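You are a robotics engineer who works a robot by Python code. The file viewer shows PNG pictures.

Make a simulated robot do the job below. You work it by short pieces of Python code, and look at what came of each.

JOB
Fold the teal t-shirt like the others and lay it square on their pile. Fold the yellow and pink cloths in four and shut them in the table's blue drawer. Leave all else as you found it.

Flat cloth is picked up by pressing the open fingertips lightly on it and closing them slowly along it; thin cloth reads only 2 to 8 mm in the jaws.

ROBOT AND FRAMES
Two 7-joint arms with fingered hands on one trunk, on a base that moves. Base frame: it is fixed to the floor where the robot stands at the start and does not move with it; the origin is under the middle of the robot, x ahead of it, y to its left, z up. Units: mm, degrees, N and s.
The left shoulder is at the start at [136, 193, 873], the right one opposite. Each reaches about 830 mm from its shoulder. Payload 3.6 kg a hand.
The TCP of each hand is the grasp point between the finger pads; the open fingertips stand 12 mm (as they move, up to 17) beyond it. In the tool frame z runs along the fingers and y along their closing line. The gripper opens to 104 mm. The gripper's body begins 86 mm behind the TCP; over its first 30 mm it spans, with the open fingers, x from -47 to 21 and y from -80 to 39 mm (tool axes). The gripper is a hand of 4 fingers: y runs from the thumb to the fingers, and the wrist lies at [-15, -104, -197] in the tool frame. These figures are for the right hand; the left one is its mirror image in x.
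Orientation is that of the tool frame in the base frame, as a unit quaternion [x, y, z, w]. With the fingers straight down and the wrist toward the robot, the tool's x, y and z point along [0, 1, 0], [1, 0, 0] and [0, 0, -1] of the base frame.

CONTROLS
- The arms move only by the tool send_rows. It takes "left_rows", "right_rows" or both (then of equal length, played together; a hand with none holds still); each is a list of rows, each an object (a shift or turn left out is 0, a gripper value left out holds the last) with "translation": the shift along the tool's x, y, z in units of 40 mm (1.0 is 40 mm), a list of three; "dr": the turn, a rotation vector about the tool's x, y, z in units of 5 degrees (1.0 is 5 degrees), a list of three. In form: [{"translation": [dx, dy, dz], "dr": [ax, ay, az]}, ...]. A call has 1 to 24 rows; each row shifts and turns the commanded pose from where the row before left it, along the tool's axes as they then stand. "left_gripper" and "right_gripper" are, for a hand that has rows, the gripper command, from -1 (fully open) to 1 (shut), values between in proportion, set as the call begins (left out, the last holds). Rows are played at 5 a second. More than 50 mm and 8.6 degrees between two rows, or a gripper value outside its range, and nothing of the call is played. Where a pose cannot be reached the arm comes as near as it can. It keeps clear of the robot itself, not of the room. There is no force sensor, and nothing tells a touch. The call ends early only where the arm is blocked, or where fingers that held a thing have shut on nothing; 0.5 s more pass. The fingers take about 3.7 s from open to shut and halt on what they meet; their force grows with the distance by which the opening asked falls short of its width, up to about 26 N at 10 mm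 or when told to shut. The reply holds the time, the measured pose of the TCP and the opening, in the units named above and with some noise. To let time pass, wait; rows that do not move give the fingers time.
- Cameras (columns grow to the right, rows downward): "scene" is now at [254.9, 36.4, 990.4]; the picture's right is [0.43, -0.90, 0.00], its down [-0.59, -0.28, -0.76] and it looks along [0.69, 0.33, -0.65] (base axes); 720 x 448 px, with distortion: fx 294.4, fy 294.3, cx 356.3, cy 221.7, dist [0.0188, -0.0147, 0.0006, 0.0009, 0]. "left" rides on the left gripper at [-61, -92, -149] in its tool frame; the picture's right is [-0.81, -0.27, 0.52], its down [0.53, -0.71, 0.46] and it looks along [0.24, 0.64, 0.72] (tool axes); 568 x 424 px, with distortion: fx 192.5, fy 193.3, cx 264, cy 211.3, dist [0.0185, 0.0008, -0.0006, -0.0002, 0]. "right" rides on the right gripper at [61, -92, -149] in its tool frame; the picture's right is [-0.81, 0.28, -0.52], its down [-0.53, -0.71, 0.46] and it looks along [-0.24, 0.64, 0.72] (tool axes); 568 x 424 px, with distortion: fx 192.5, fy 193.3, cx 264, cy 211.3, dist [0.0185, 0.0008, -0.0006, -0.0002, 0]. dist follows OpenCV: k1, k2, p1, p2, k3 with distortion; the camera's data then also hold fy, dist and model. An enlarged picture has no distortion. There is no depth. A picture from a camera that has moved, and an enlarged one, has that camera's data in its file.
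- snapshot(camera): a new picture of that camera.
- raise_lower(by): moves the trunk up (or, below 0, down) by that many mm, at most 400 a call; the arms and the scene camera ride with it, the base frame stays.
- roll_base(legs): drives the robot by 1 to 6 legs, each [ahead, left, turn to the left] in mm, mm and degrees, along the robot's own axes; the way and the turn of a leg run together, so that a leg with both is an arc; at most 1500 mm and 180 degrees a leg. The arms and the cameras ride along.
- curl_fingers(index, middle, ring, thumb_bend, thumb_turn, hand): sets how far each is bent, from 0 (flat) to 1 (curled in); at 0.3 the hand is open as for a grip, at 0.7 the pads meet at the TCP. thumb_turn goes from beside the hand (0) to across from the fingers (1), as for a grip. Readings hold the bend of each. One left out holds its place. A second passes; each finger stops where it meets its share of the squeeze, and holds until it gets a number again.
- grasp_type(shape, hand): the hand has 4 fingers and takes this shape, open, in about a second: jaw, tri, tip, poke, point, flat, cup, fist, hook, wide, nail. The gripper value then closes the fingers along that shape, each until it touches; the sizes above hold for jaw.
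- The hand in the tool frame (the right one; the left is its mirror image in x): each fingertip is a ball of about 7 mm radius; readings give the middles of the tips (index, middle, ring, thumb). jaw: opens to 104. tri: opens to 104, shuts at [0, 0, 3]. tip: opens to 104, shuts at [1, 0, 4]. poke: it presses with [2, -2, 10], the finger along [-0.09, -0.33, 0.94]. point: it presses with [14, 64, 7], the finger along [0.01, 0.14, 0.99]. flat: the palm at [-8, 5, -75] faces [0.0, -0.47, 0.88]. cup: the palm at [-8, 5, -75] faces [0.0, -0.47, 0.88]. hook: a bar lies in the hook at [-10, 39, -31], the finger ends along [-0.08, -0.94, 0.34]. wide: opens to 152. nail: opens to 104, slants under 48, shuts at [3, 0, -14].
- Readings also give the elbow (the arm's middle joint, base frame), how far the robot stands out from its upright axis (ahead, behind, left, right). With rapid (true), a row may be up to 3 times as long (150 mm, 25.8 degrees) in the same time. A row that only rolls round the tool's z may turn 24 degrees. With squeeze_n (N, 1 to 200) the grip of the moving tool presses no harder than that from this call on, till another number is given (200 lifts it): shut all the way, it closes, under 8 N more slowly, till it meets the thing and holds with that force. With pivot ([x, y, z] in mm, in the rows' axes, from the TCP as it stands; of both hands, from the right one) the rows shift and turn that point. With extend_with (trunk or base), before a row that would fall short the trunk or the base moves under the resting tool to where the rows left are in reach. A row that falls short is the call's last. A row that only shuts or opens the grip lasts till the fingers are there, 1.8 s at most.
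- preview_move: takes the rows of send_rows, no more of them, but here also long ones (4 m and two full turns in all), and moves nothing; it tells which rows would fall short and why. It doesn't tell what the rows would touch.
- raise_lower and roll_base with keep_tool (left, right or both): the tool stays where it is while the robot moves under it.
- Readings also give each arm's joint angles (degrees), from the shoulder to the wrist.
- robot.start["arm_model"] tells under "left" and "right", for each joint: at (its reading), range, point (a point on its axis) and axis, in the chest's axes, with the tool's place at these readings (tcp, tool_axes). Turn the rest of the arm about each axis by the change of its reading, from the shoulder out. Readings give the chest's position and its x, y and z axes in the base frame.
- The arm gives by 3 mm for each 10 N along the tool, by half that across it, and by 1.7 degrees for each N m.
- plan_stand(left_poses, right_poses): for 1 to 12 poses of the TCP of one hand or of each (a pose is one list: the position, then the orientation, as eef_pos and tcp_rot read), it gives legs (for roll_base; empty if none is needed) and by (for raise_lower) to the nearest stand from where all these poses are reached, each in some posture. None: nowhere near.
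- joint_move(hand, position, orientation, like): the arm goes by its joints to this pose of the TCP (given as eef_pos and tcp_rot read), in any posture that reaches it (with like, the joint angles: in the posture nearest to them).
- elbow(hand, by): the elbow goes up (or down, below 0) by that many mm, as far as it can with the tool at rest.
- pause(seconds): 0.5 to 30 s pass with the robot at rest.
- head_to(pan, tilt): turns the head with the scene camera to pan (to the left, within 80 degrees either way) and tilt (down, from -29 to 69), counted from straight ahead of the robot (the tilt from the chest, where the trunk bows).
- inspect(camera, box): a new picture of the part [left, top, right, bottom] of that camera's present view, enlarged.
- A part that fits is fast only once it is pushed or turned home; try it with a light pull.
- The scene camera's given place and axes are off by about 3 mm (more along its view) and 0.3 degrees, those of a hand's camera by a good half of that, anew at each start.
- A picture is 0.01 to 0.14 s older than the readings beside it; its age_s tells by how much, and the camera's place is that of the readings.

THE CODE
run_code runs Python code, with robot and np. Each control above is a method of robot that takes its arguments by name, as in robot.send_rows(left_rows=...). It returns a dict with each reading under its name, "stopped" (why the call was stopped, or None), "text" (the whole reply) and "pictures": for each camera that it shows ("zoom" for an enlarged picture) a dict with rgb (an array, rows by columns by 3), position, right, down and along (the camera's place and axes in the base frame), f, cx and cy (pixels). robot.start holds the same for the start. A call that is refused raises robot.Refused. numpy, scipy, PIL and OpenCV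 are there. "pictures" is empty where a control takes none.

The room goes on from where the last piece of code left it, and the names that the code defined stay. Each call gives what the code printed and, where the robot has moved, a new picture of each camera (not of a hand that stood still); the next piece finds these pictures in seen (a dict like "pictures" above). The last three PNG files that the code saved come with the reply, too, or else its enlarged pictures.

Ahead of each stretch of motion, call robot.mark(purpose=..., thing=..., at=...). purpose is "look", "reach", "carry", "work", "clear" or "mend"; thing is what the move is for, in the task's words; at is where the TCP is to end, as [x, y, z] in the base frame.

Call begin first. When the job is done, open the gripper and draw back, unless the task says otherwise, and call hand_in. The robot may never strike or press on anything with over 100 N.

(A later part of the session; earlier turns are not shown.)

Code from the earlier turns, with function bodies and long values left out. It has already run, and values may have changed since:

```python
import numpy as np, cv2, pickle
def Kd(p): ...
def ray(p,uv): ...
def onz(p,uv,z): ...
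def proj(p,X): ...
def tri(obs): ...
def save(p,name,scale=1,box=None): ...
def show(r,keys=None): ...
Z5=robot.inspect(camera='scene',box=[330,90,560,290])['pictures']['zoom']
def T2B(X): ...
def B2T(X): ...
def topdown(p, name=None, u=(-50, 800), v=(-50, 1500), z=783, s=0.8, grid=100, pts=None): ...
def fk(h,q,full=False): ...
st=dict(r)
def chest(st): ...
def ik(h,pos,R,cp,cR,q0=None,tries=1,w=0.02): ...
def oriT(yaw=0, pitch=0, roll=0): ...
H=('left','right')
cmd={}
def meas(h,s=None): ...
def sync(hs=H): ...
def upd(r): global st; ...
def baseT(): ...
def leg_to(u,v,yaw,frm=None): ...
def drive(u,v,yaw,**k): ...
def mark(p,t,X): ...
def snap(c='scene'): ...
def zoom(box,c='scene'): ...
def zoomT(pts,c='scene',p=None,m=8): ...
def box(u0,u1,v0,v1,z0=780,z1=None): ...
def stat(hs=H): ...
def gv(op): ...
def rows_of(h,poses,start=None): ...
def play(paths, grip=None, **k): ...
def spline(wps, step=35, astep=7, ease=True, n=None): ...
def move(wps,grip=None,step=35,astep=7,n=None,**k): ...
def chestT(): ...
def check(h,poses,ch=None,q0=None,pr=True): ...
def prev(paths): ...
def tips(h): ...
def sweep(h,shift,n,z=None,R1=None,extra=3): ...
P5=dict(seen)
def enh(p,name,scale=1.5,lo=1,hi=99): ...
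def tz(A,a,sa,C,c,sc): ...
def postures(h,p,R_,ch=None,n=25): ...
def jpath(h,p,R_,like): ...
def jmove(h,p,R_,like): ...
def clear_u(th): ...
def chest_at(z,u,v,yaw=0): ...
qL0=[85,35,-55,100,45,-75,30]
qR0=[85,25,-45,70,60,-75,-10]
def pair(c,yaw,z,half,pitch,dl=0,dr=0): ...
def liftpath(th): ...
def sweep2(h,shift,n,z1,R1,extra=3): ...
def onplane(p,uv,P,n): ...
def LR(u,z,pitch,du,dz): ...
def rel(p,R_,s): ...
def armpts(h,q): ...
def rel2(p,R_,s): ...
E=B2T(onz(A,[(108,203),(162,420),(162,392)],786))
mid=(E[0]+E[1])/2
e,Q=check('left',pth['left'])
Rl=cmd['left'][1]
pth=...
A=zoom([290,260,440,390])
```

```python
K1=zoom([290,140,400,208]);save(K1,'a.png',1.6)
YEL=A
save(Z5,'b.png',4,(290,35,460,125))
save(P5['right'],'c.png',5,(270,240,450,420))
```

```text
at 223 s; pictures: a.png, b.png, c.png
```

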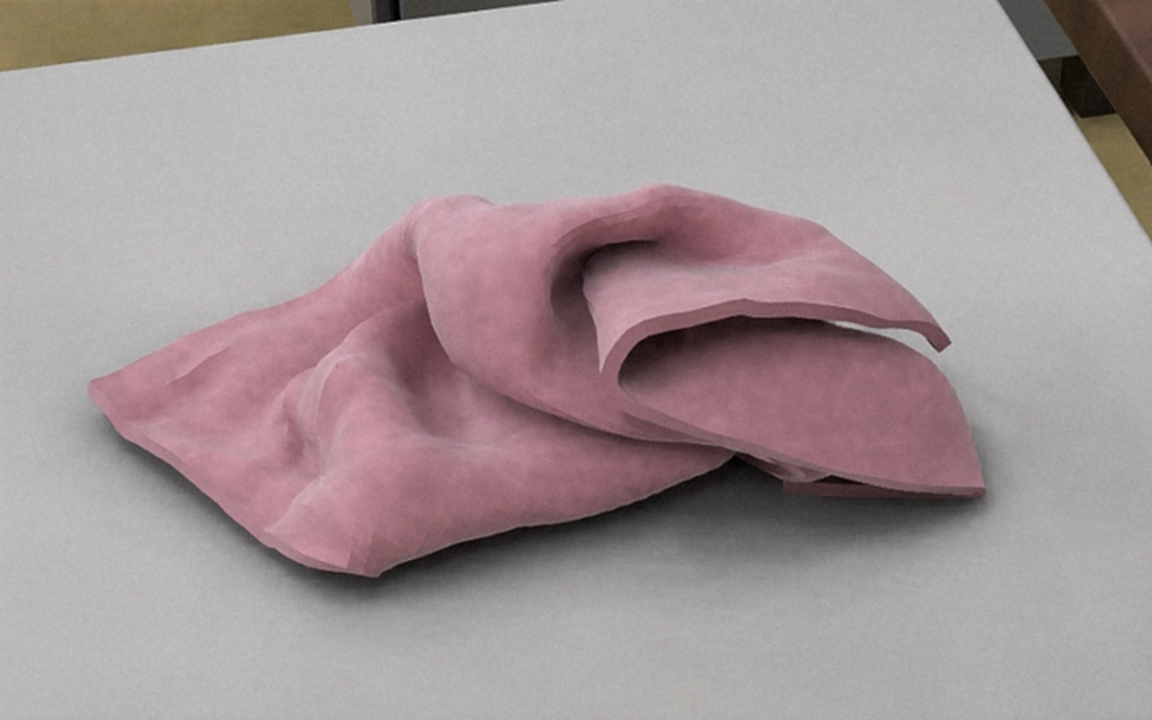

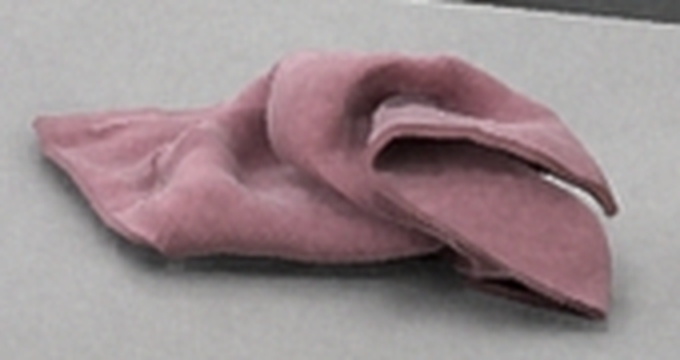

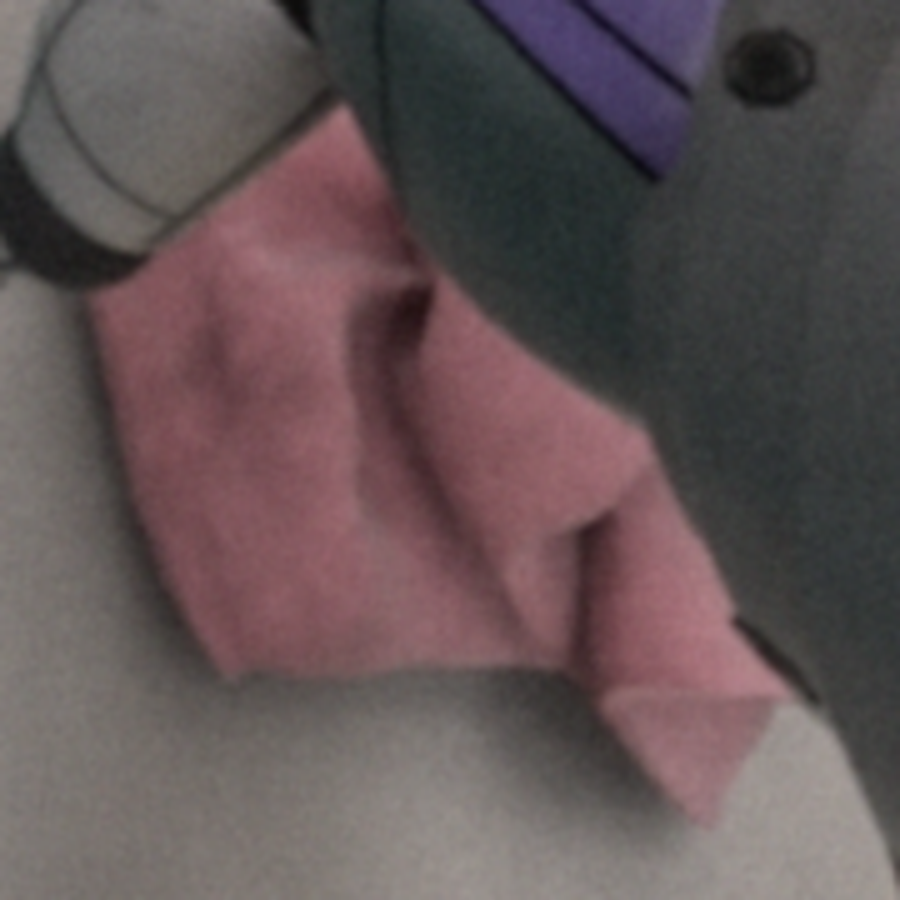

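```python
def z5(p): return (np.array(p)+.5)/4-.5+[290,35]
def k1(p): return (np.array(p)+.5)/1.6-.5
for nm,a,b in [('A',(90,385),(35,120)),('B',(947,345),(615,212)),('C',(985,490),(606,317)),('loop',(604,370),(372,160)),('fold',(376,574),(165,258)),('D',(785,485),(468,283))]:
    X,e=tri([(K1,k1(a)),(Z5,z5(b))]);print(nm,B2T(X),np.round(np.abs(e).max(),1))
c,cr=chestT()
def jtrace(h,q1):
    q0=np.array(st[h+'_joint angles'])
    for t in np.linspace(0,1,7):
        q=q0+(q1-q0)*t;print((c+cr@fk(h,q)[0]).round(),*[x.round() for x in armpts(h,q)])
e,q1=ik('right',[130,110,930],oriT(10,10),c,cr,[55,50,-40,120,35,-70,40]);print(e,q1.round());jtrace('right',q1)
ch=chest_at(1183,-135,385,-15)
for h,p,R_,q0 in (('right',[545,100,795],oriT(10),qR0),('right',[545,100,805],oriT(10,25),qR0),('left',[580,300,792],oriT(-45),qL0)):
    e,q=ik(h,p,R_,*ch,q0);pp=fk(h,q,True)[2];print(h,round(e),q.round(),(ch[0]+ch[1]@pp[3]).round())
```

```text
A [574.3 308.4 788.3] 1.3
B [503.8  86.5 810.3] 1.1
C [476.6  83.  781.7] 1.2
loop [503.2 179.4 820.2] 0.6
fold [481.9 247.4 782.3] 3.6
D [495.2 132.9 779.2] 0.9
0.0014610717233767665 [ 61.  52. -38. 131.  41. -71.  34.]
[-56. -34. 881.] [-292. -150. 1214.] [-270.  -49.  943.]
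[ -27. -109.  881.] [-329. -149. 1186.] [-231.  -36.  939.]
[ -15. -147.  868.] [-349. -145. 1146.] [-183.  -20.  944.]
[   6. -137.  847.] [-346. -138. 1100.] [-131.   -2.  962.]
[ 46. -82. 840.] [-321. -128. 1058.] [-79.  19. 996.]
[ 95.   6. 866.] [-275. -116. 1027.] [ -34.   43. 1044.]
[130. 110. 930.] [-216. -101. 1015.] [  -2.   71. 1106.]
right 1 [ 96.   0. -43.  12.  56. -42. -25.] [ 172.  121. 1078.]
right 0 [ 73.  17. -39.  55.  49. -26. -14.] [ 85.  52. 976.]
left 0 [ 90.  10. -50.  32.  59. -48. -20.] [ 261.  509. 1044.]
at 223 s; pictures: none, as the robot has not moved
```

```python
sync()
pth=spline({'right':[([40,40,890],oriT(8,38)),([200,110,905],oriT(12,25)),([330,120,900],oriT(12,22))],'left':[([160,385,885],oriT(-68,28)),([280,350,895],oriT(-52,10)),([360,320,895],oriT(-45,0))]})
prev(pth)
for h in H:
    e,Q=check(h,pth[h]);print(np.array([armpts(h,q)[0] for q in Q[::2]]).round().T)
```

```text
every row is in reach
left fingertips at the last pose, as now bent (base frame): [[998.0, 305.0, 891.0], [1007.0, 320.0, 891.0], [1015.0, 334.0, 895.0], [964.0, 331.0, 892.0]]
right fingertips at the last pose, as now bent (base frame): [[1024.0, 135.0, 905.0], [1032.0, 120.0, 905.0], [1039.0, 105.0, 908.0], [993.0, 112.0, 890.0]]
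left err [0 0 0 0 0 0 0 0 0 0 0 0 0 0] q end [ 88  31 -54  77  57 -65   5]
[[ -79.  -57.  -42.   -8.   32.   64.   87.]
 [ 811.  804.  788.  752.  705.  660.  615.]
 [1075. 1083. 1062. 1037. 1028. 1033. 1045.]]
right err [0 0 0 0 0 0 0 0 0 0 0 0 0 0] q end [-61 145  64  87  23 -22  81]
[[-289. -280. -211. -140.  -93.  -77.  -63.]
 [-150. -150. -139. -106.  -65.  -64.  -61.]
 [1215. 1211. 1226. 1253. 1275. 1243. 1187.]]
at 223 s; pictures: scene
```

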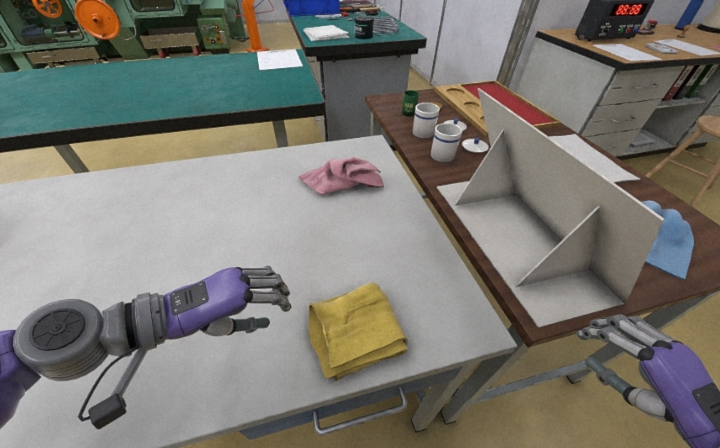

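```python
mark('reach','pink cloth',[330,120,900])
r=upd(robot.elbow(hand='right',by=-230));sync();stat(['right']);print(B2T(st['right_elbow']))
pth=spline({'right':[([40,50,890],oriT(8,38)),([200,115,905],oriT(12,25)),([330,120,900],oriT(12,22))],'left':[([160,385,885],oriT(-68,28)),([280,350,895],oriT(-52,10)),([360,320,895],oriT(-45,0))]})
prev(pth)
e,Q=check('right',pth['right']);print(np.array([armpts('right',q)[0] for q in Q[::2]]).round().T)
if Q[-1][1]<70 and e.max()<1:
    r=play(pth,grip={'left':gv(50),'right':gv(40)});stat();print(B2T(st['right_elbow']))
```

```text
right pos [-55.5 -33.9 880.7] err [0. 0. 0.] ang 0.0 open 28.1 tipz [884.6 885.1 888.2 856. ] q [ 108  109 -143  129 -101  -44  156]
t 226.1 chest [-252.7  351.8 1183.1]
[-445.2 -107.9 1165. ]
every row is in reach
left fingertips at the last pose, as now bent (base frame): [[998.0, 305.0, 890.0], [1006.0, 320.0, 890.0], [1014.0, 335.0, 894.0], [963.0, 331.0, 891.0]]
right fingertips at the last pose, as now bent (base frame): [[1025.0, 134.0, 904.0], [1033.0, 119.0, 904.0], [1039.0, 105.0, 908.0], [994.0, 111.0, 890.0]]
right err [0 0 0 0 0 0 0 0 0 0 0 0 0 0] q end [ 129   29 -133   86    5  -19  112]
[[-436. -380. -304. -215. -143.  -94.  -54.]
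 [-113. -137. -151. -145. -118.  -86.  -49.]
 [1161. 1152. 1151. 1169. 1197. 1208. 1208.]]
left pos [359.8 319.6 895. ] err [-0.2 -0.4  0. ] ang 0.4 open 50.0 tipz [884.3 884.1 887.5 885.3] q [ 93  33 -63  76  63 -60   8]
right pos [330.2 119.9 901. ] err [ 0.2 -0.1  1. ] ang 0.3 open 40.5 tipz [900.7 900.4 904.4 880.3] q [ 121   34 -119   87   20  -21   86]
t 229.4 chest [-252.2  351.6 1181.7]
[ -59.7  -58.5 1173. ]
at 229 s; pictures: scene, right, left
```

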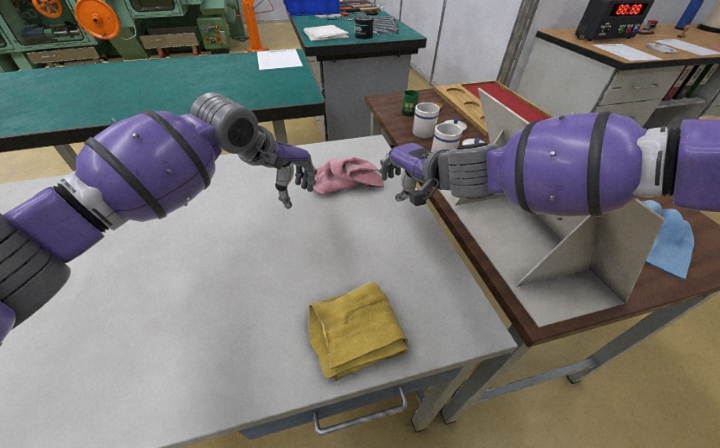

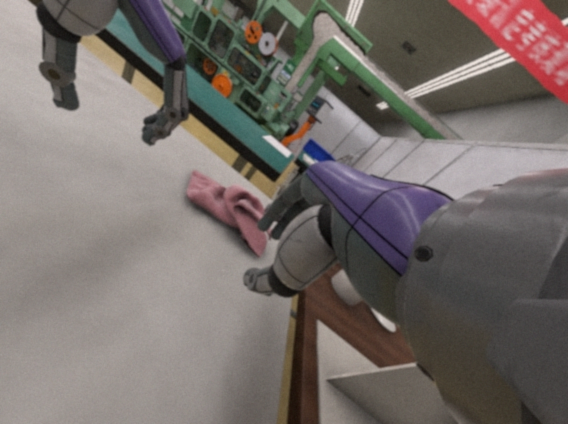

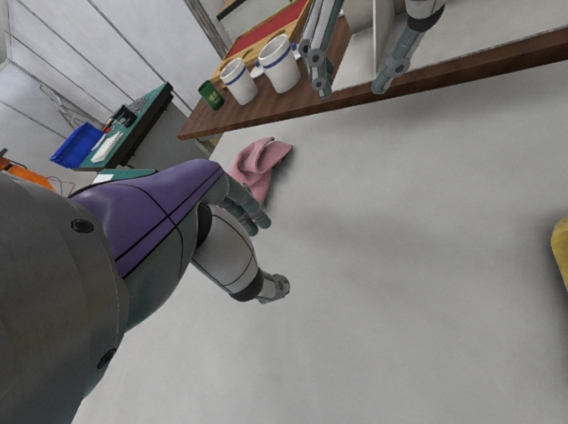

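```python
mark('reach','pink cloth',[486,155,900])
r=drive(-145,398,-15);stat();print(B2T(st['right_elbow']))
S=snap();K2=zoomT(box(460,650,60,330,780,840),p=S);save(K2,'a.png',1.4)
Rc=snap('right');K3=zoomT(box(460,650,60,330,780,840),'right',p=Rc);save(K3,'b.png',1.4)
Lc=snap('left');K4=zoomT(box(460,650,60,330,780,840),'left',p=Lc);save(K4,'c.png',1.4)
```

```text
base [-146.3  398.8  -15. ]
left pos [514.3 347.  895.2] err [0. 0. 0.] ang 0.0 open 50.0 tipz [884.5 884.3 887.8 885.5] q [ 93  33 -63  77  63 -60   8]
right pos [482.5 147.2 901.1] err [0. 0. 0.] ang 0.0 open 40.5 tipz [900.9 900.5 904.5 880.4] q [ 121   35 -119   87   20  -21   86]
t 231.3 chest [ -97.4  384.2 1181.7]
[  91.1  -27.7 1172. ]
at 231 s; pictures: scene, right, left, a.png, b.png, c.png
```

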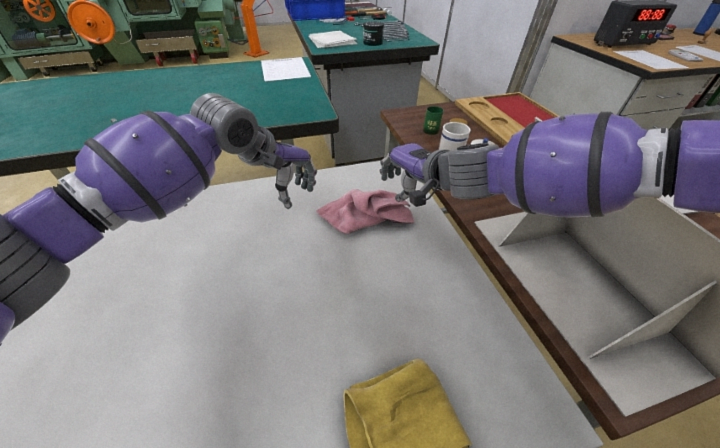

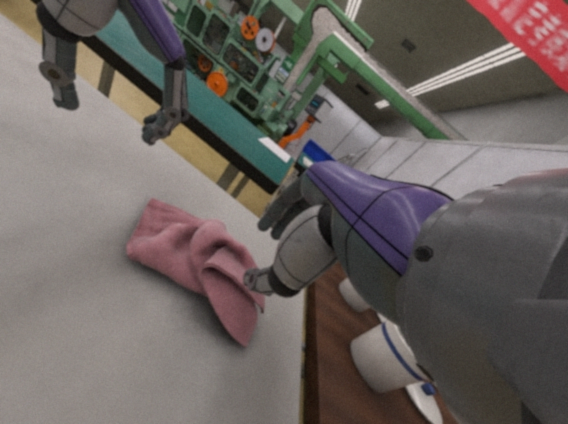

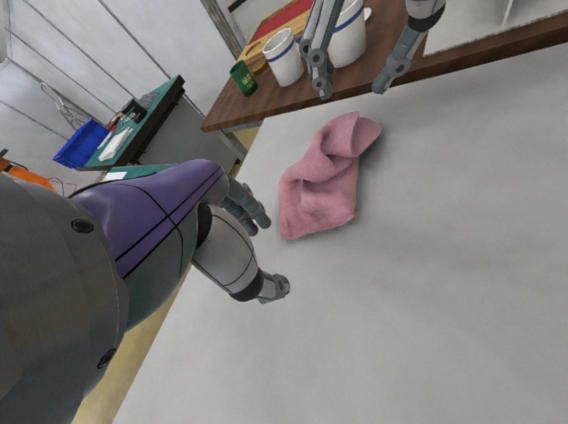

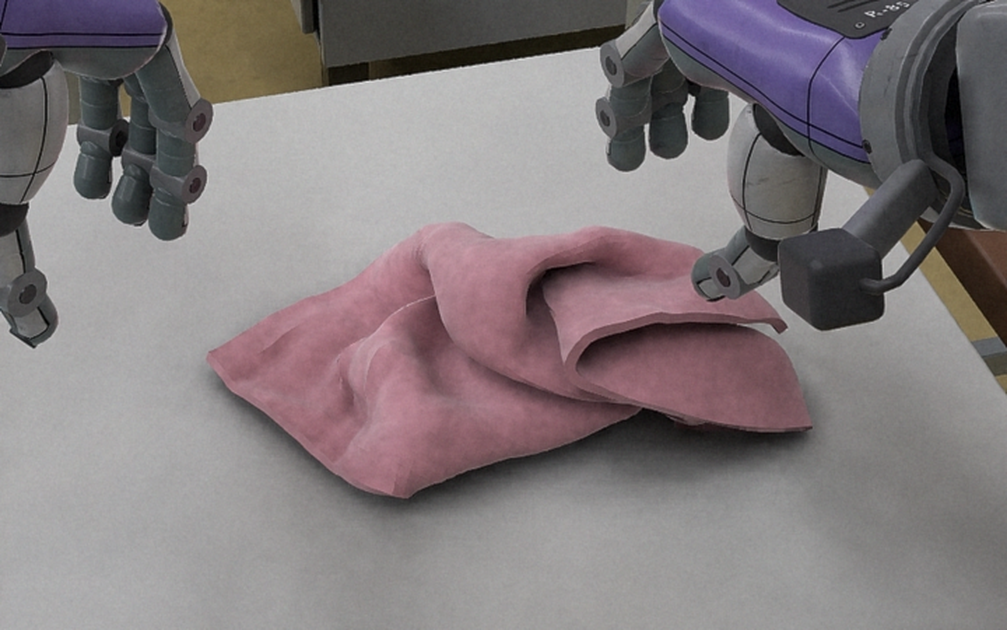

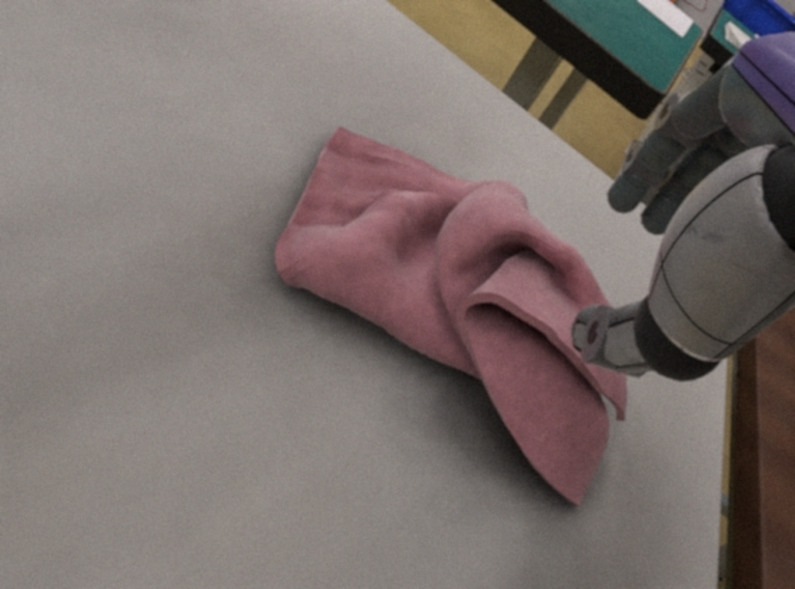

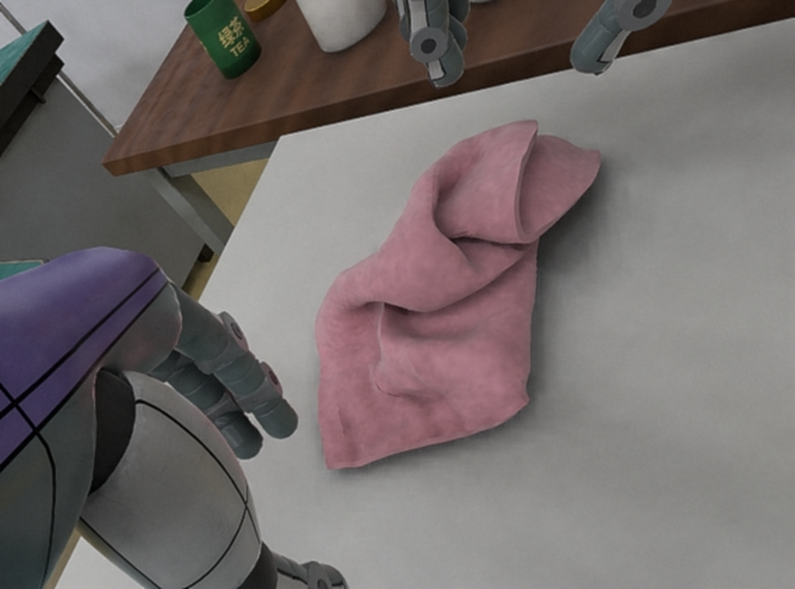

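```python
def f14(p): return (np.array(p)+.5)/1.4-.5
for nm,obs in [('A',[(K2,(207,356)),(K3,(340,128)),(K4,(328,468))]),('B',[(K2,(784,329)),(K3,(622,418)),(K4,(535,121))]),('C',[(K2,(811,428)),(K3,(578,505)),(K4,(600,152))]),
               ('fold',[(K2,(405,496)),(K3,(290,285)),(K4,(527,403))]),('loop',[(K2,(570,358)),(K3,(469,298)),(K4,(523,240))])]:
    X,e=tri([(p,f14(a)) for p,a in obs]);print(nm,B2T(X),np.round(np.abs(e).max(),1))
# points along the raised edge: intersect right-camera rays with sheet of scene rays
def curve3(p1,c1,p2,c2):
    c2=np.array(c2,float);t=np.linspace(0,len(c2)-1,200);d=np.stack([np.interp(t,range(len(c2)),c2[:,i]) for i in(0,1)],1)
    for a in c1:
        best=min((tri([(p1,f14(a)),(p2,f14(b))]) for b in d),key=lambda x:np.abs(x[1]).sum());print(B2T(best[0]),np.round(np.abs(best[1]).max(),1))
curve3(K2,[(760,318),(720,318),(670,316),(620,328)],K4,[(535,121),(527,150),(519,185),(518,215),(523,240)])
print('A edges');print(B2T(onz(K4,f14([(320,400),(317,330),(400,450),(470,433)]),788)))
```

```text
A [571.6 308.6 788.9] 2.6
B [501.8  87.6 814.9] 2.6
C [472.9  84.2 784.9] 2.8
fold [478.  249.  783.8] 3.6
loop [487.7 182.5 830.7] 5.1
[498.1 101.4 825.2] 0.1
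[495.  119.8 832. ] 0.1
[490.4 142.6 842.3] 0.1
[489.4 162.5 841.8] 0.1
A edges
[[592.6 269.  788. ]
 [616.1 218.9 788. ]
 [531.  290.4 788. ]
 [497.4 274.  788. ]]
at 231 s; pictures: none, as the robot has not moved
```

```python
RL=oriT(-20,0);RR=oriT(-8,42)
tR=np.array([511,107,827.])
pth=spline({'left':[([550,295,850],oriT(-25)),([561,282,820],RL),([561,282,800],RL)],'right':[(tR-RR[:,2]*55,oriT(-4,38)),(tR-RR[:,2]*25,RR),(tR,RR)]},step=18,astep=5)
prev(pth)
for h in H:
    c,cr=chestT();e,Q=check(h,pth[h]);print(*armpts(h,Q[-1]))
```

```text
every row is in reach
left fingertips at the last pose, as now bent (base frame): [[1218.0, 333.0, 796.0], [1219.0, 349.0, 796.0], [1221.0, 366.0, 800.0], [1153.0, 343.0, 797.0]]
right fingertips at the last pose, as now bent (base frame): [[1209.0, 168.0, 842.0], [1211.0, 151.0, 842.0], [1211.0, 135.0, 845.0], [1169.0, 156.0, 806.0]]
left err [0 0 0 0 0 0 0 0 0 0] q end [ 92  10 -68  45  40 -51  34]
[ 253.1  519.6 1045.8] [468.  331.8 997.2]
right err [0 0 0 0 0 0 0 0 0 0] q end [ 91  30 -98  74 -31 -43 117]
[  76.4   -0.3 1039.2] [301.4 121.2 903.7]
at 231 s; pictures: scene
```

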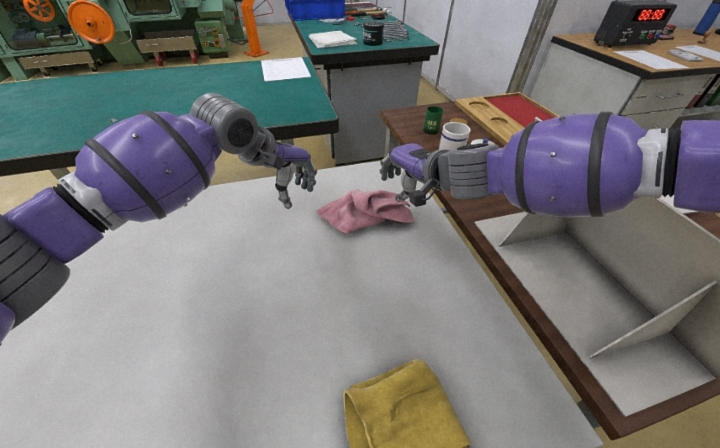

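```python
mark('reach','pink cloth',[511,107,827])
r=play(pth,grip={'left':gv(58),'right':gv(36)});stat();print(B2T(st['right_elbow']))
ZR=zoom([190,160,340,330],'right');ZL=zoom([210,110,420,330],'left')
```

```text
left pos [561.3 281.6 799.6] err [ 0.3 -0.4 -0.4] ang 0.4 open 56.9 tipz [788.3 788.1 792.9 788.9] q [ 91  10 -66  45  39 -51  34]
right pos [511.4 106.9 827.3] err [ 0.4 -0.1  0.3] ang 0.2 open 37.6 tipz [833.9 834.4 837.5 801.1] q [ 89  31 -94  75 -32 -42 114]
t 233.9 chest [ -96.5  384.2 1180.9]
[  73.    -0.5 1032. ]
at 234 s; pictures: scene, right, left, 332_zoom.png, 333_zoom.png
```

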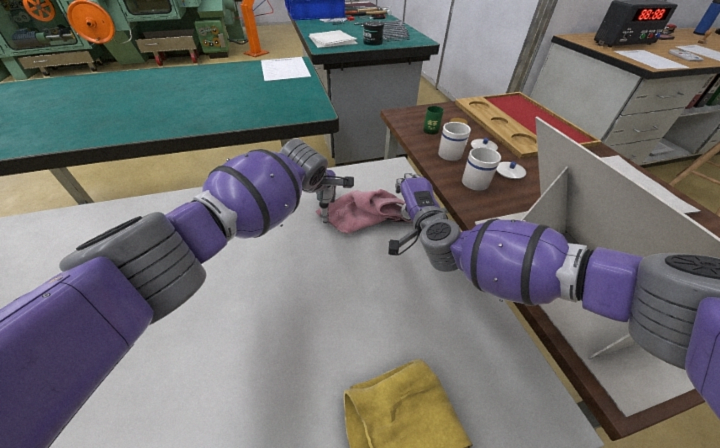

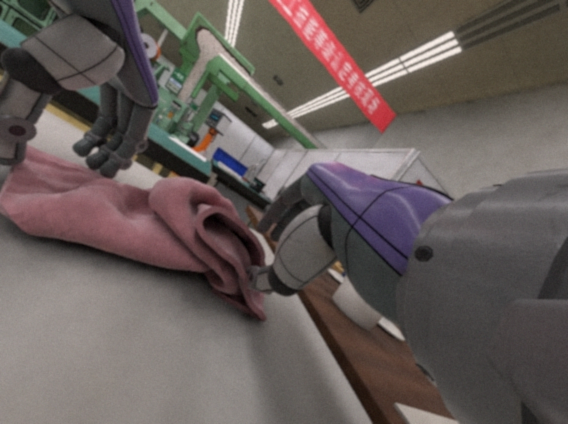

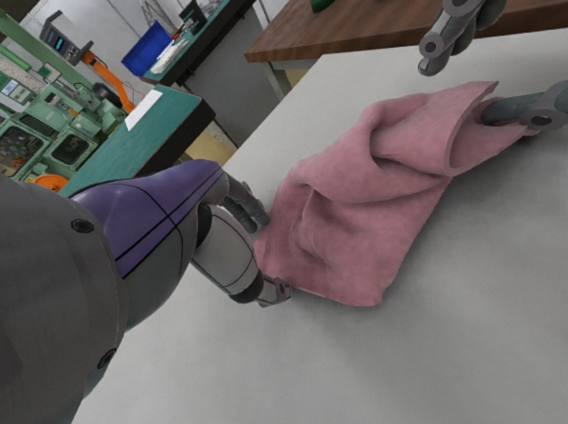

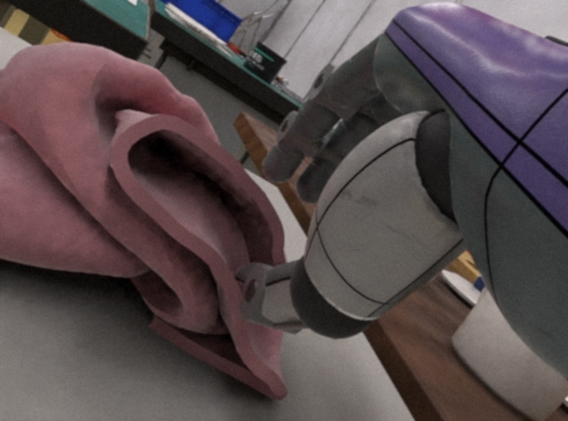

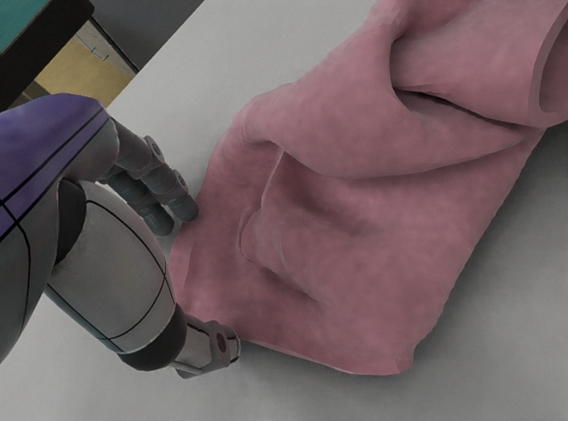

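```python
r=move({'left':[([561,281,791],RL)],'right':[([514,107,826],RR)]},step=8)
mark('work','pink cloth',[520,320,900])
r=play({'left':[cmd['left']]*11,'right':[cmd['right']]*11},grip={'left':1,'right':1},squeeze_n=24)
stat();print(tips('left').ravel(),tips('right').ravel())
pth=spline({'left':[([558,288,830],oriT(-20,4)),([520,325,920],oriT(-18,15))],'right':[([512,109,855],oriT(-6,40)),([500,118,925],oriT(0,32))]},step=22)
r=play(pth);stat();print(tips('left').ravel(),tips('right').ravel());print(B2T(st['right_elbow']))
A=zoom([260,120,480,270])
```

```text
left pos [562.3 280.9 793.9] err [ 1.3 -0.1  2.9] ang 0.4 open 0.0 tipz [783.1 783.6 787.3 782.1] q [ 91   9 -66  43  39 -50  34]
right pos [514.3 106.9 825.7] err [ 0.3 -0.1 -0.3] ang 0.2 open 0.0 tipz [819.1 815.6 818.1 815.4] q [ 89  30 -94  73 -32 -41 115]
t 240.1 chest [ -96.9  384.3 1180.9]
[-6.9  5.2  3.8 11.2  1.5  3.3 28.   0.1 -0.5 -0.5 -8.7  4.8] [  7.9   5.9   4.8 -10.3  -2.9   1.6 -27.5  -0.4   0.5   0.   -1.2   3.3]
left pos [520.7 325.3 919.8] err [ 0.7  0.3 -0.2] ang 0.0 open 0.0 tipz [910.5 910.  913.3 906.8] q [ 90  33 -65  93  25 -66  56]
right pos [500.2 118.8 924.3] err [ 0.2  0.8 -0.7] ang 0.4 open 0.0 tipz [916.3 913.1 916.7 913.9] q [ 111   39 -104   90    5  -35   92]
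t 242.4 chest [ -96.4  384.2 1180.7]
[-6.4  6.5  4.1 11.2  1.5  3.3 28.   0.1 -0.5 -2.1 -7.6  4.2] [  7.9   5.9   4.8 -10.5  -2.8   3.3 -27.5  -0.4   0.5   0.   -1.2   3.3]
[  74.8  -40.6 1131. ]
at 242 s; pictures: scene, right, left, 338_zoom.png
```

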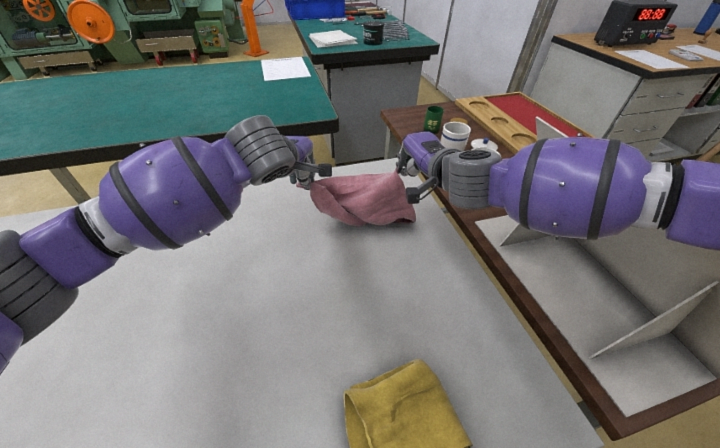

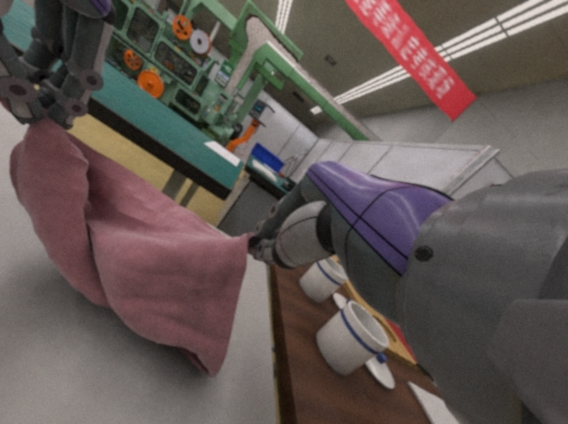

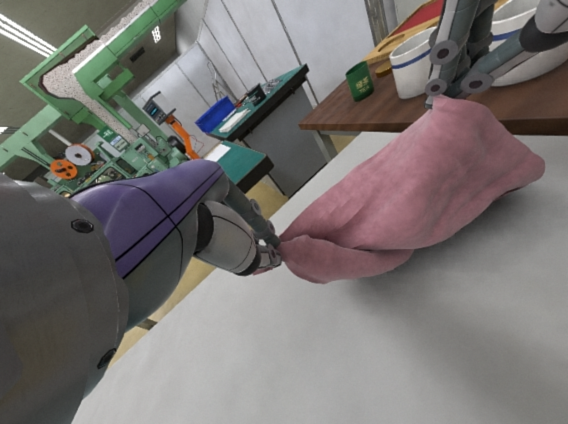

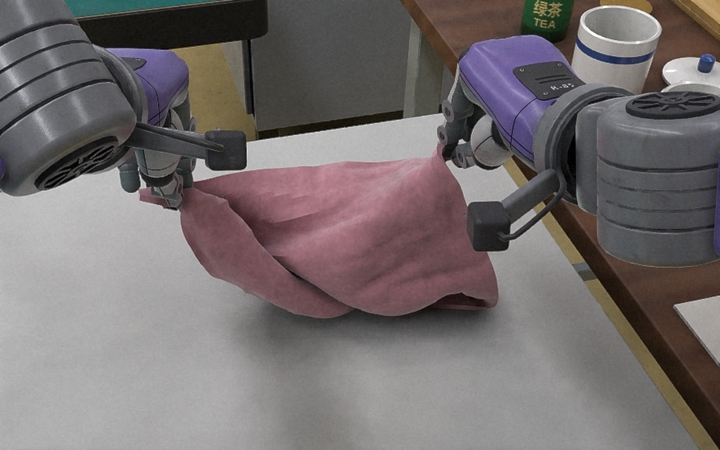

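```python
mark('carry','pink cloth',[470,400,1095])
pth=spline({'left':[([505,360,1010],oriT(-22,24)),([490,420,1095],oriT(-27,30))],'right':[([475,145,1010],oriT(0,30)),([440,200,1095],oriT(-3,30))]},step=25)
prev(pth);r=play(pth);stat();print(tips('left').ravel(),tips('right').ravel());print(B2T(st['right_elbow']))
A=zoom([200,20,480,270])
```

```text
every row is in reach
left fingertips at the last pose, as now bent (base frame): [[1085.0, 445.0, 1094.0], [1085.0, 464.0, 1092.0], [1084.0, 481.0, 1094.0], [1074.0, 452.0, 1087.0]]
right fingertips at the last pose, as now bent (base frame): [[1099.0, 238.0, 1093.0], [1094.0, 218.0, 1090.0], [1099.0, 202.0, 1095.0], [1093.0, 228.0, 1091.0]]
left pos [ 490.7  420.8 1094.6] err [ 0.7  0.8 -0.4] ang 0.1 open 0.0 tipz [1086.5 1085.5 1088.  1080.4] q [ 94  58 -53 117  40 -60  47]
right pos [ 440.   200.8 1094.7] err [ 0.   0.8 -0.3] ang 0.3 open 0.0 tipz [1086.5 1083.5 1087.2 1084.2] q [ 135   37 -103  112   34  -60   85]
t 244.9 chest [ -96.9  384.2 1182.7]
[-5.7  6.7  5.2 11.2  1.5  3.3 28.   0.1 -0.5 -1.  -7.5  4. ] [  7.9   5.9   4.8 -10.5  -2.8   3.3 -27.5  -0.4   0.5   0.   -1.2   3.3]
[  74.2  -32.1 1245. ]
at 245 s; pictures: scene, right, left, 342_zoom.png
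```

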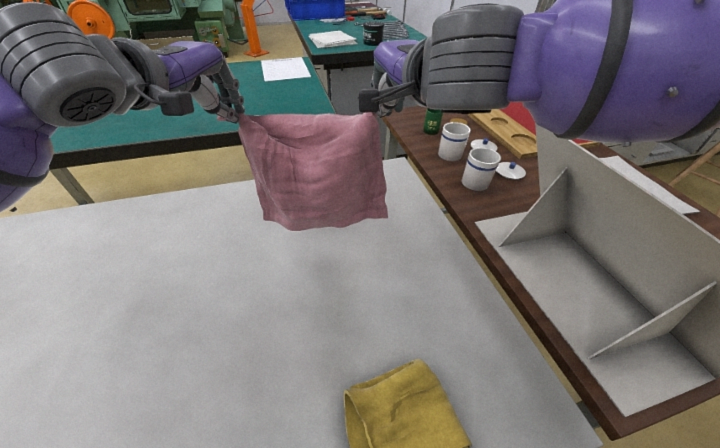

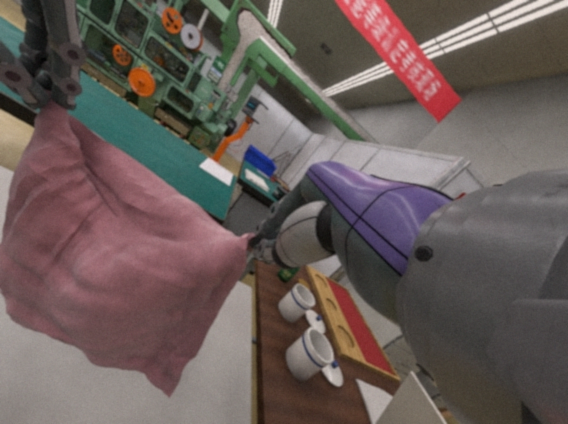

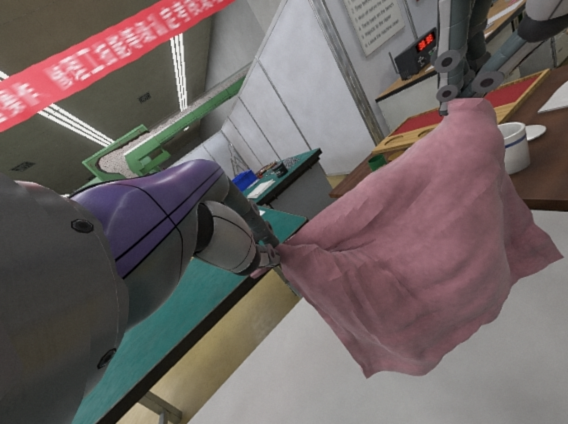

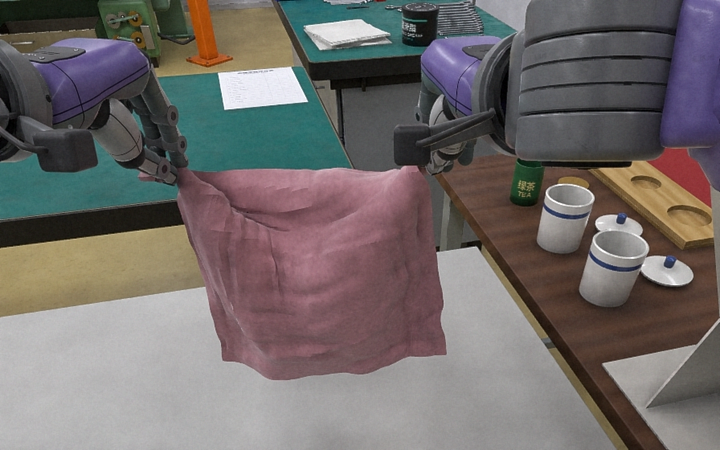

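```python
S=snap();Rc=snap('right');Lc=snap('left')
pts={}
for nm,obs in [('BL',[(S,(263,220)),(Lc,(367,377))]),('BR',[(S,(388,218)),(Rc,(168,396)),(Lc,(563,257))])]:
    X,e=tri(obs);pts[nm]=B2T(X);print(nm,B2T(X),np.round(np.abs(e).max(),1))
print(np.linalg.norm(pts['BL']-pts['BR']),np.linalg.norm(pts['BL']-meas('left')[0]),np.linalg.norm(pts['BR']-meas('right')[0]))
mark('carry','pink cloth',[290,745,1095])
r=drive(-320,570,0);stat()
```

```text
BL [492.9 426.6 862.8] 0.0
BR [414.1 181.8 880. ] 2.4
257.74050498799846 231.87003193514732 217.11833890826009
base [-324.3  570.5    0. ]
left pos [ 287.2  755.7 1094.6] err [0. 0. 0.] ang 0.0 open 0.0 tipz [1086.4 1085.5 1088.  1080.2] q [ 94  58 -53 117  40 -60  47]
right pos [ 295.3  529.9 1094.6] err [0. 0. 0.] ang 0.0 open 0.0 tipz [1086.4 1083.4 1087.  1084.1] q [ 135   37 -103  112   34  -60   85]
t 250.4 chest [-271.1  568.4 1182.7]
at 250 s; pictures: scene, right, left
```

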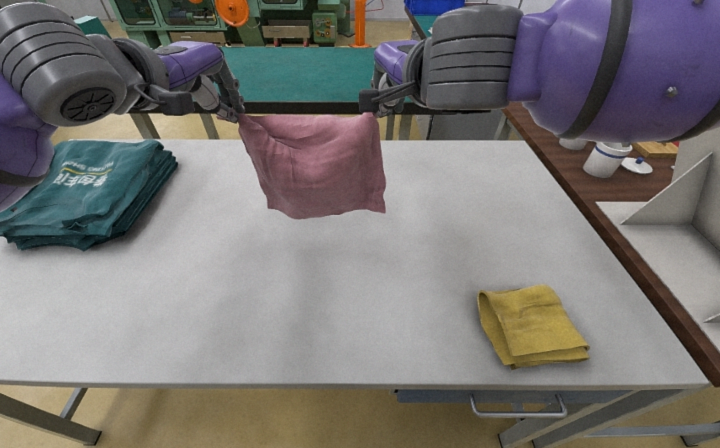

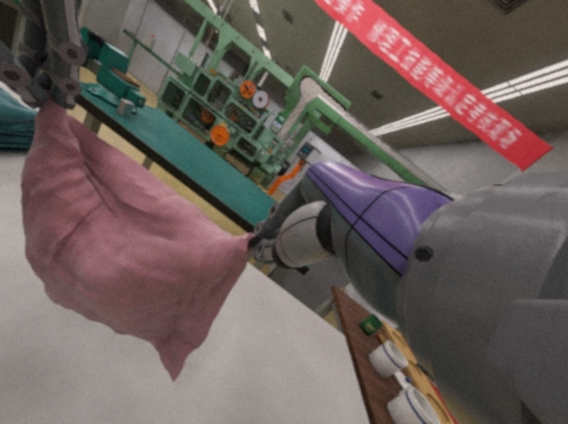

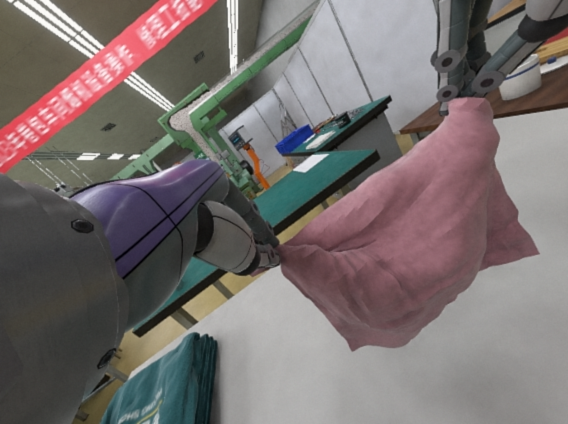

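```python
def LR2(u,z,pitch,yl=-15,yr=5,hw=116): return ([u,640+hw,z],oriT(yl,pitch)),([u,640-hw,z],oriT(yr,pitch))
W=[LR2(200,1075,28,-20,5,114),LR2(150,1045,24,-25,8,114),LR2(170,1005,20,-22,8),LR2(260,905,10,-15,5),LR2(340,842,2,-10,3),LR2(385,822,-2,-10,3)]
pth=spline({'left':[w[0] for w in W],'right':[w[1] for w in W]},step=24,astep=5)
print(len(pth['left']));prev({h:v[:24] for h,v in pth.items()})
e,Q=check('left',pth['left']);e2,Q=check('right',pth['right'])
if max(e.max(),e2.max())<2:
    mark('work','pink cloth',[385,756,822])
    r=play(pth);stat();print(tips('left').ravel(),tips('right').ravel())
    S=snap();A=zoomT(box(80,420,470,810,780,830),p=S);save(A,'a.png',1.3);topdown(A,'c.png',u=(60,460),v=(440,840),z=786,s=2,grid=50)
```

```text
22
every row is in reach
left fingertips at the last pose, as now bent (base frame): [[891.0, 740.0, 817.0], [885.0, 757.0, 818.0], [881.0, 774.0, 822.0], [876.0, 745.0, 818.0]]
right fingertips at the last pose, as now bent (base frame): [[952.0, 532.0, 817.0], [949.0, 512.0, 819.0], [958.0, 497.0, 822.0], [947.0, 522.0, 819.0]]
left err [0 0 0 0 0 0 0 0 0 0 0 0 0 0 0 0 0 0 0 0 0 0] q end [ 93  26 -67  52  56 -51  16]
right err [0 0 0 0 0 0 0 0 0 0 0 0 0 0 0 0 0 0 0 0 0 0] q end [ 108    8 -106   45   68  -44   50]
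left pos [385.6 756.2 822.4] err [0.6 0.2 0.4] ang 0.3 open 0.0 tipz [811.6 812.1 816.  811.6] q [ 92  26 -66  52  56 -51  16]
right pos [384.6 523.9 821.8] err [-0.4 -0.1 -0.2] ang 0.2 open 0.0 tipz [809.8 811.6 814.4 811.5] q [ 108    7 -107   44   69  -44   49]
t 257.8 chest [-271.1  568.3 1182.5]
[-5.9  6.7  3.6 11.2  1.5  3.3 28.   0.1 -0.5 -0.1 -7.8  4.1] [  7.9   5.9   4.8 -10.5  -2.8   3.3 -27.5  -0.4   0.5   0.   -1.2   3.3]
at 258 s; pictures: scene, right, left, a.png, c.png
```

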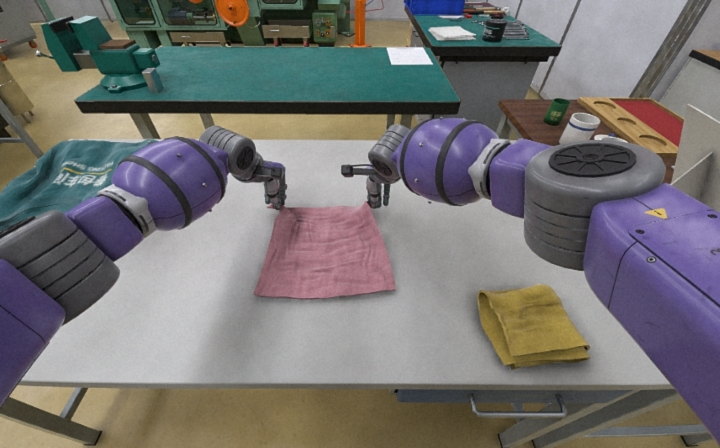

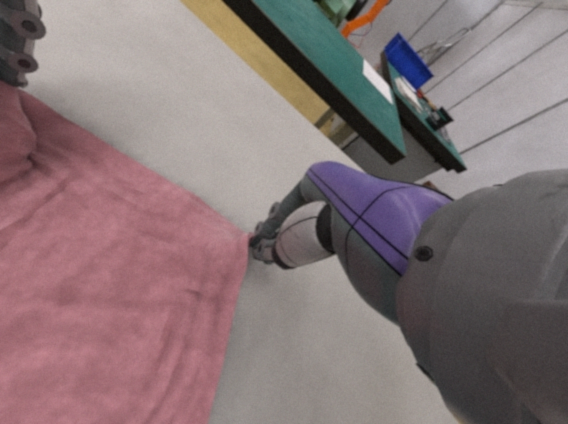

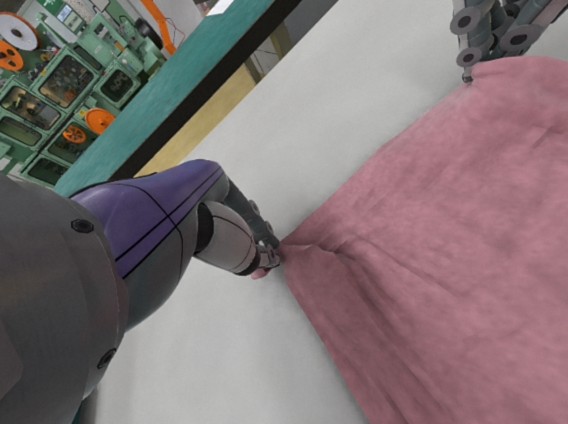

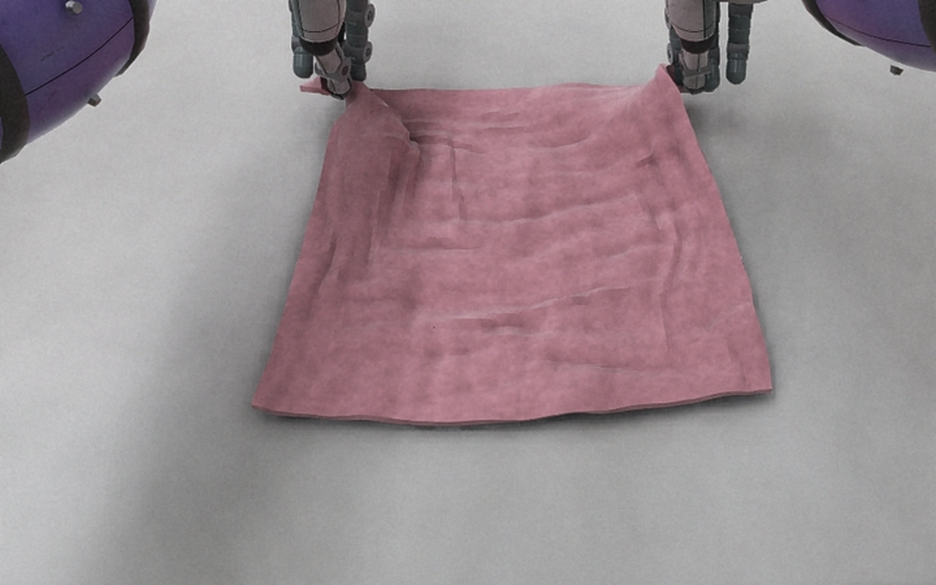

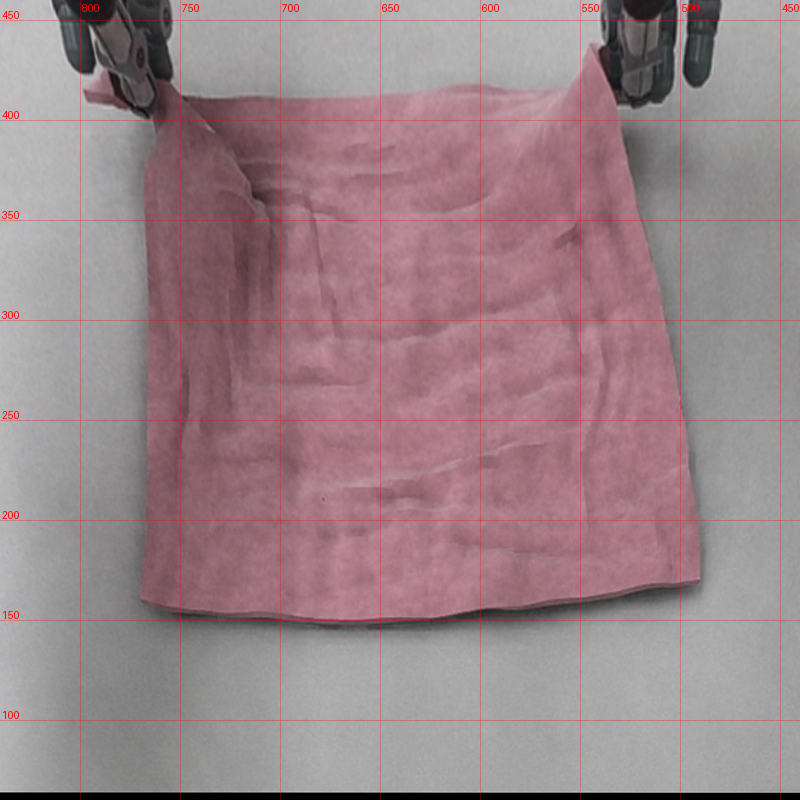

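```python
mark('work','pink cloth',[182,752,812])
pth=spline({'left':[([345,754,862],oriT(-10,6)),([285,752,886],oriT(-12,18)),([225,751,860],oriT(-14,34)),([183,750,813],oriT(-15,44))],
            'right':[([350,513,862],oriT(3,6)),([293,507,884],oriT(4,18)),([235,503,858],oriT(5,34)),([195,501,813],oriT(5,44))]},step=20,astep=5)
prev(pth);c,cr=chestT()
for h in H:
    e,Q=check(h,pth[h]);print(*armpts(h,Q[-1]))
r=play(pth);stat();print(tips('left').ravel(),tips('right').ravel())
S=snap();A=zoomT(box(100,340,460,810,780,830),p=S);save(A,'a.png',1.3);topdown(A,'c.png',u=(100,360),v=(440,840),z=790,s=2.2,grid=50);
```

```text
every row is in reach
left fingertips at the last pose, as now bent (base frame): [[699.0, 677.0, 814.0], [696.0, 694.0, 811.0], [692.0, 711.0, 813.0], [689.0, 683.0, 804.0]]
right fingertips at the last pose, as now bent (base frame): [[778.0, 457.0, 813.0], [777.0, 438.0, 809.0], [783.0, 422.0, 813.0], [774.0, 447.0, 809.0]]
left err [0 0 0 0 0 0 0 0 0 0 0 0 0 0] q end [ 21  46 -29 113 -50 -22  88]
[-253.9  975.3  944.7] [-18.1 819.4 882.3]
right err [0 0 0 0 0 0 0 0 0 0 0 0 0 0] q end [  91   34 -119  111  -34  -85  118]
[ -17.8  222.1 1035.8] [-15.  467.5 882.3]
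left pos [183.9 749.7 812.7] err [ 0.9 -0.3 -0.3] ang 0.2 open 0.0 tipz [807.  804.2 806.  798.2] q [ 26  51 -37 113 -55 -27  98]
right pos [194.4 501.  813.5] err [-0.6  0.   0.5] ang 0.2 open 0.0 tipz [807.1 803.2 805.8 803.3] q [  94   32 -123  111  -32  -87  121]
t 261.0 chest [-270.9  568.2 1182.7]
[-6.6  7.1  5.1 10.5  2.8  4.8 28.   0.1 -0.5 -0.7 -7.3  3.4] [  7.9   5.9   4.8 -10.   -2.6   2.1 -27.5  -0.4   0.5   0.   -1.2   3.3]
at 261 s; pictures: scene, right, left, a.png, c.png
```

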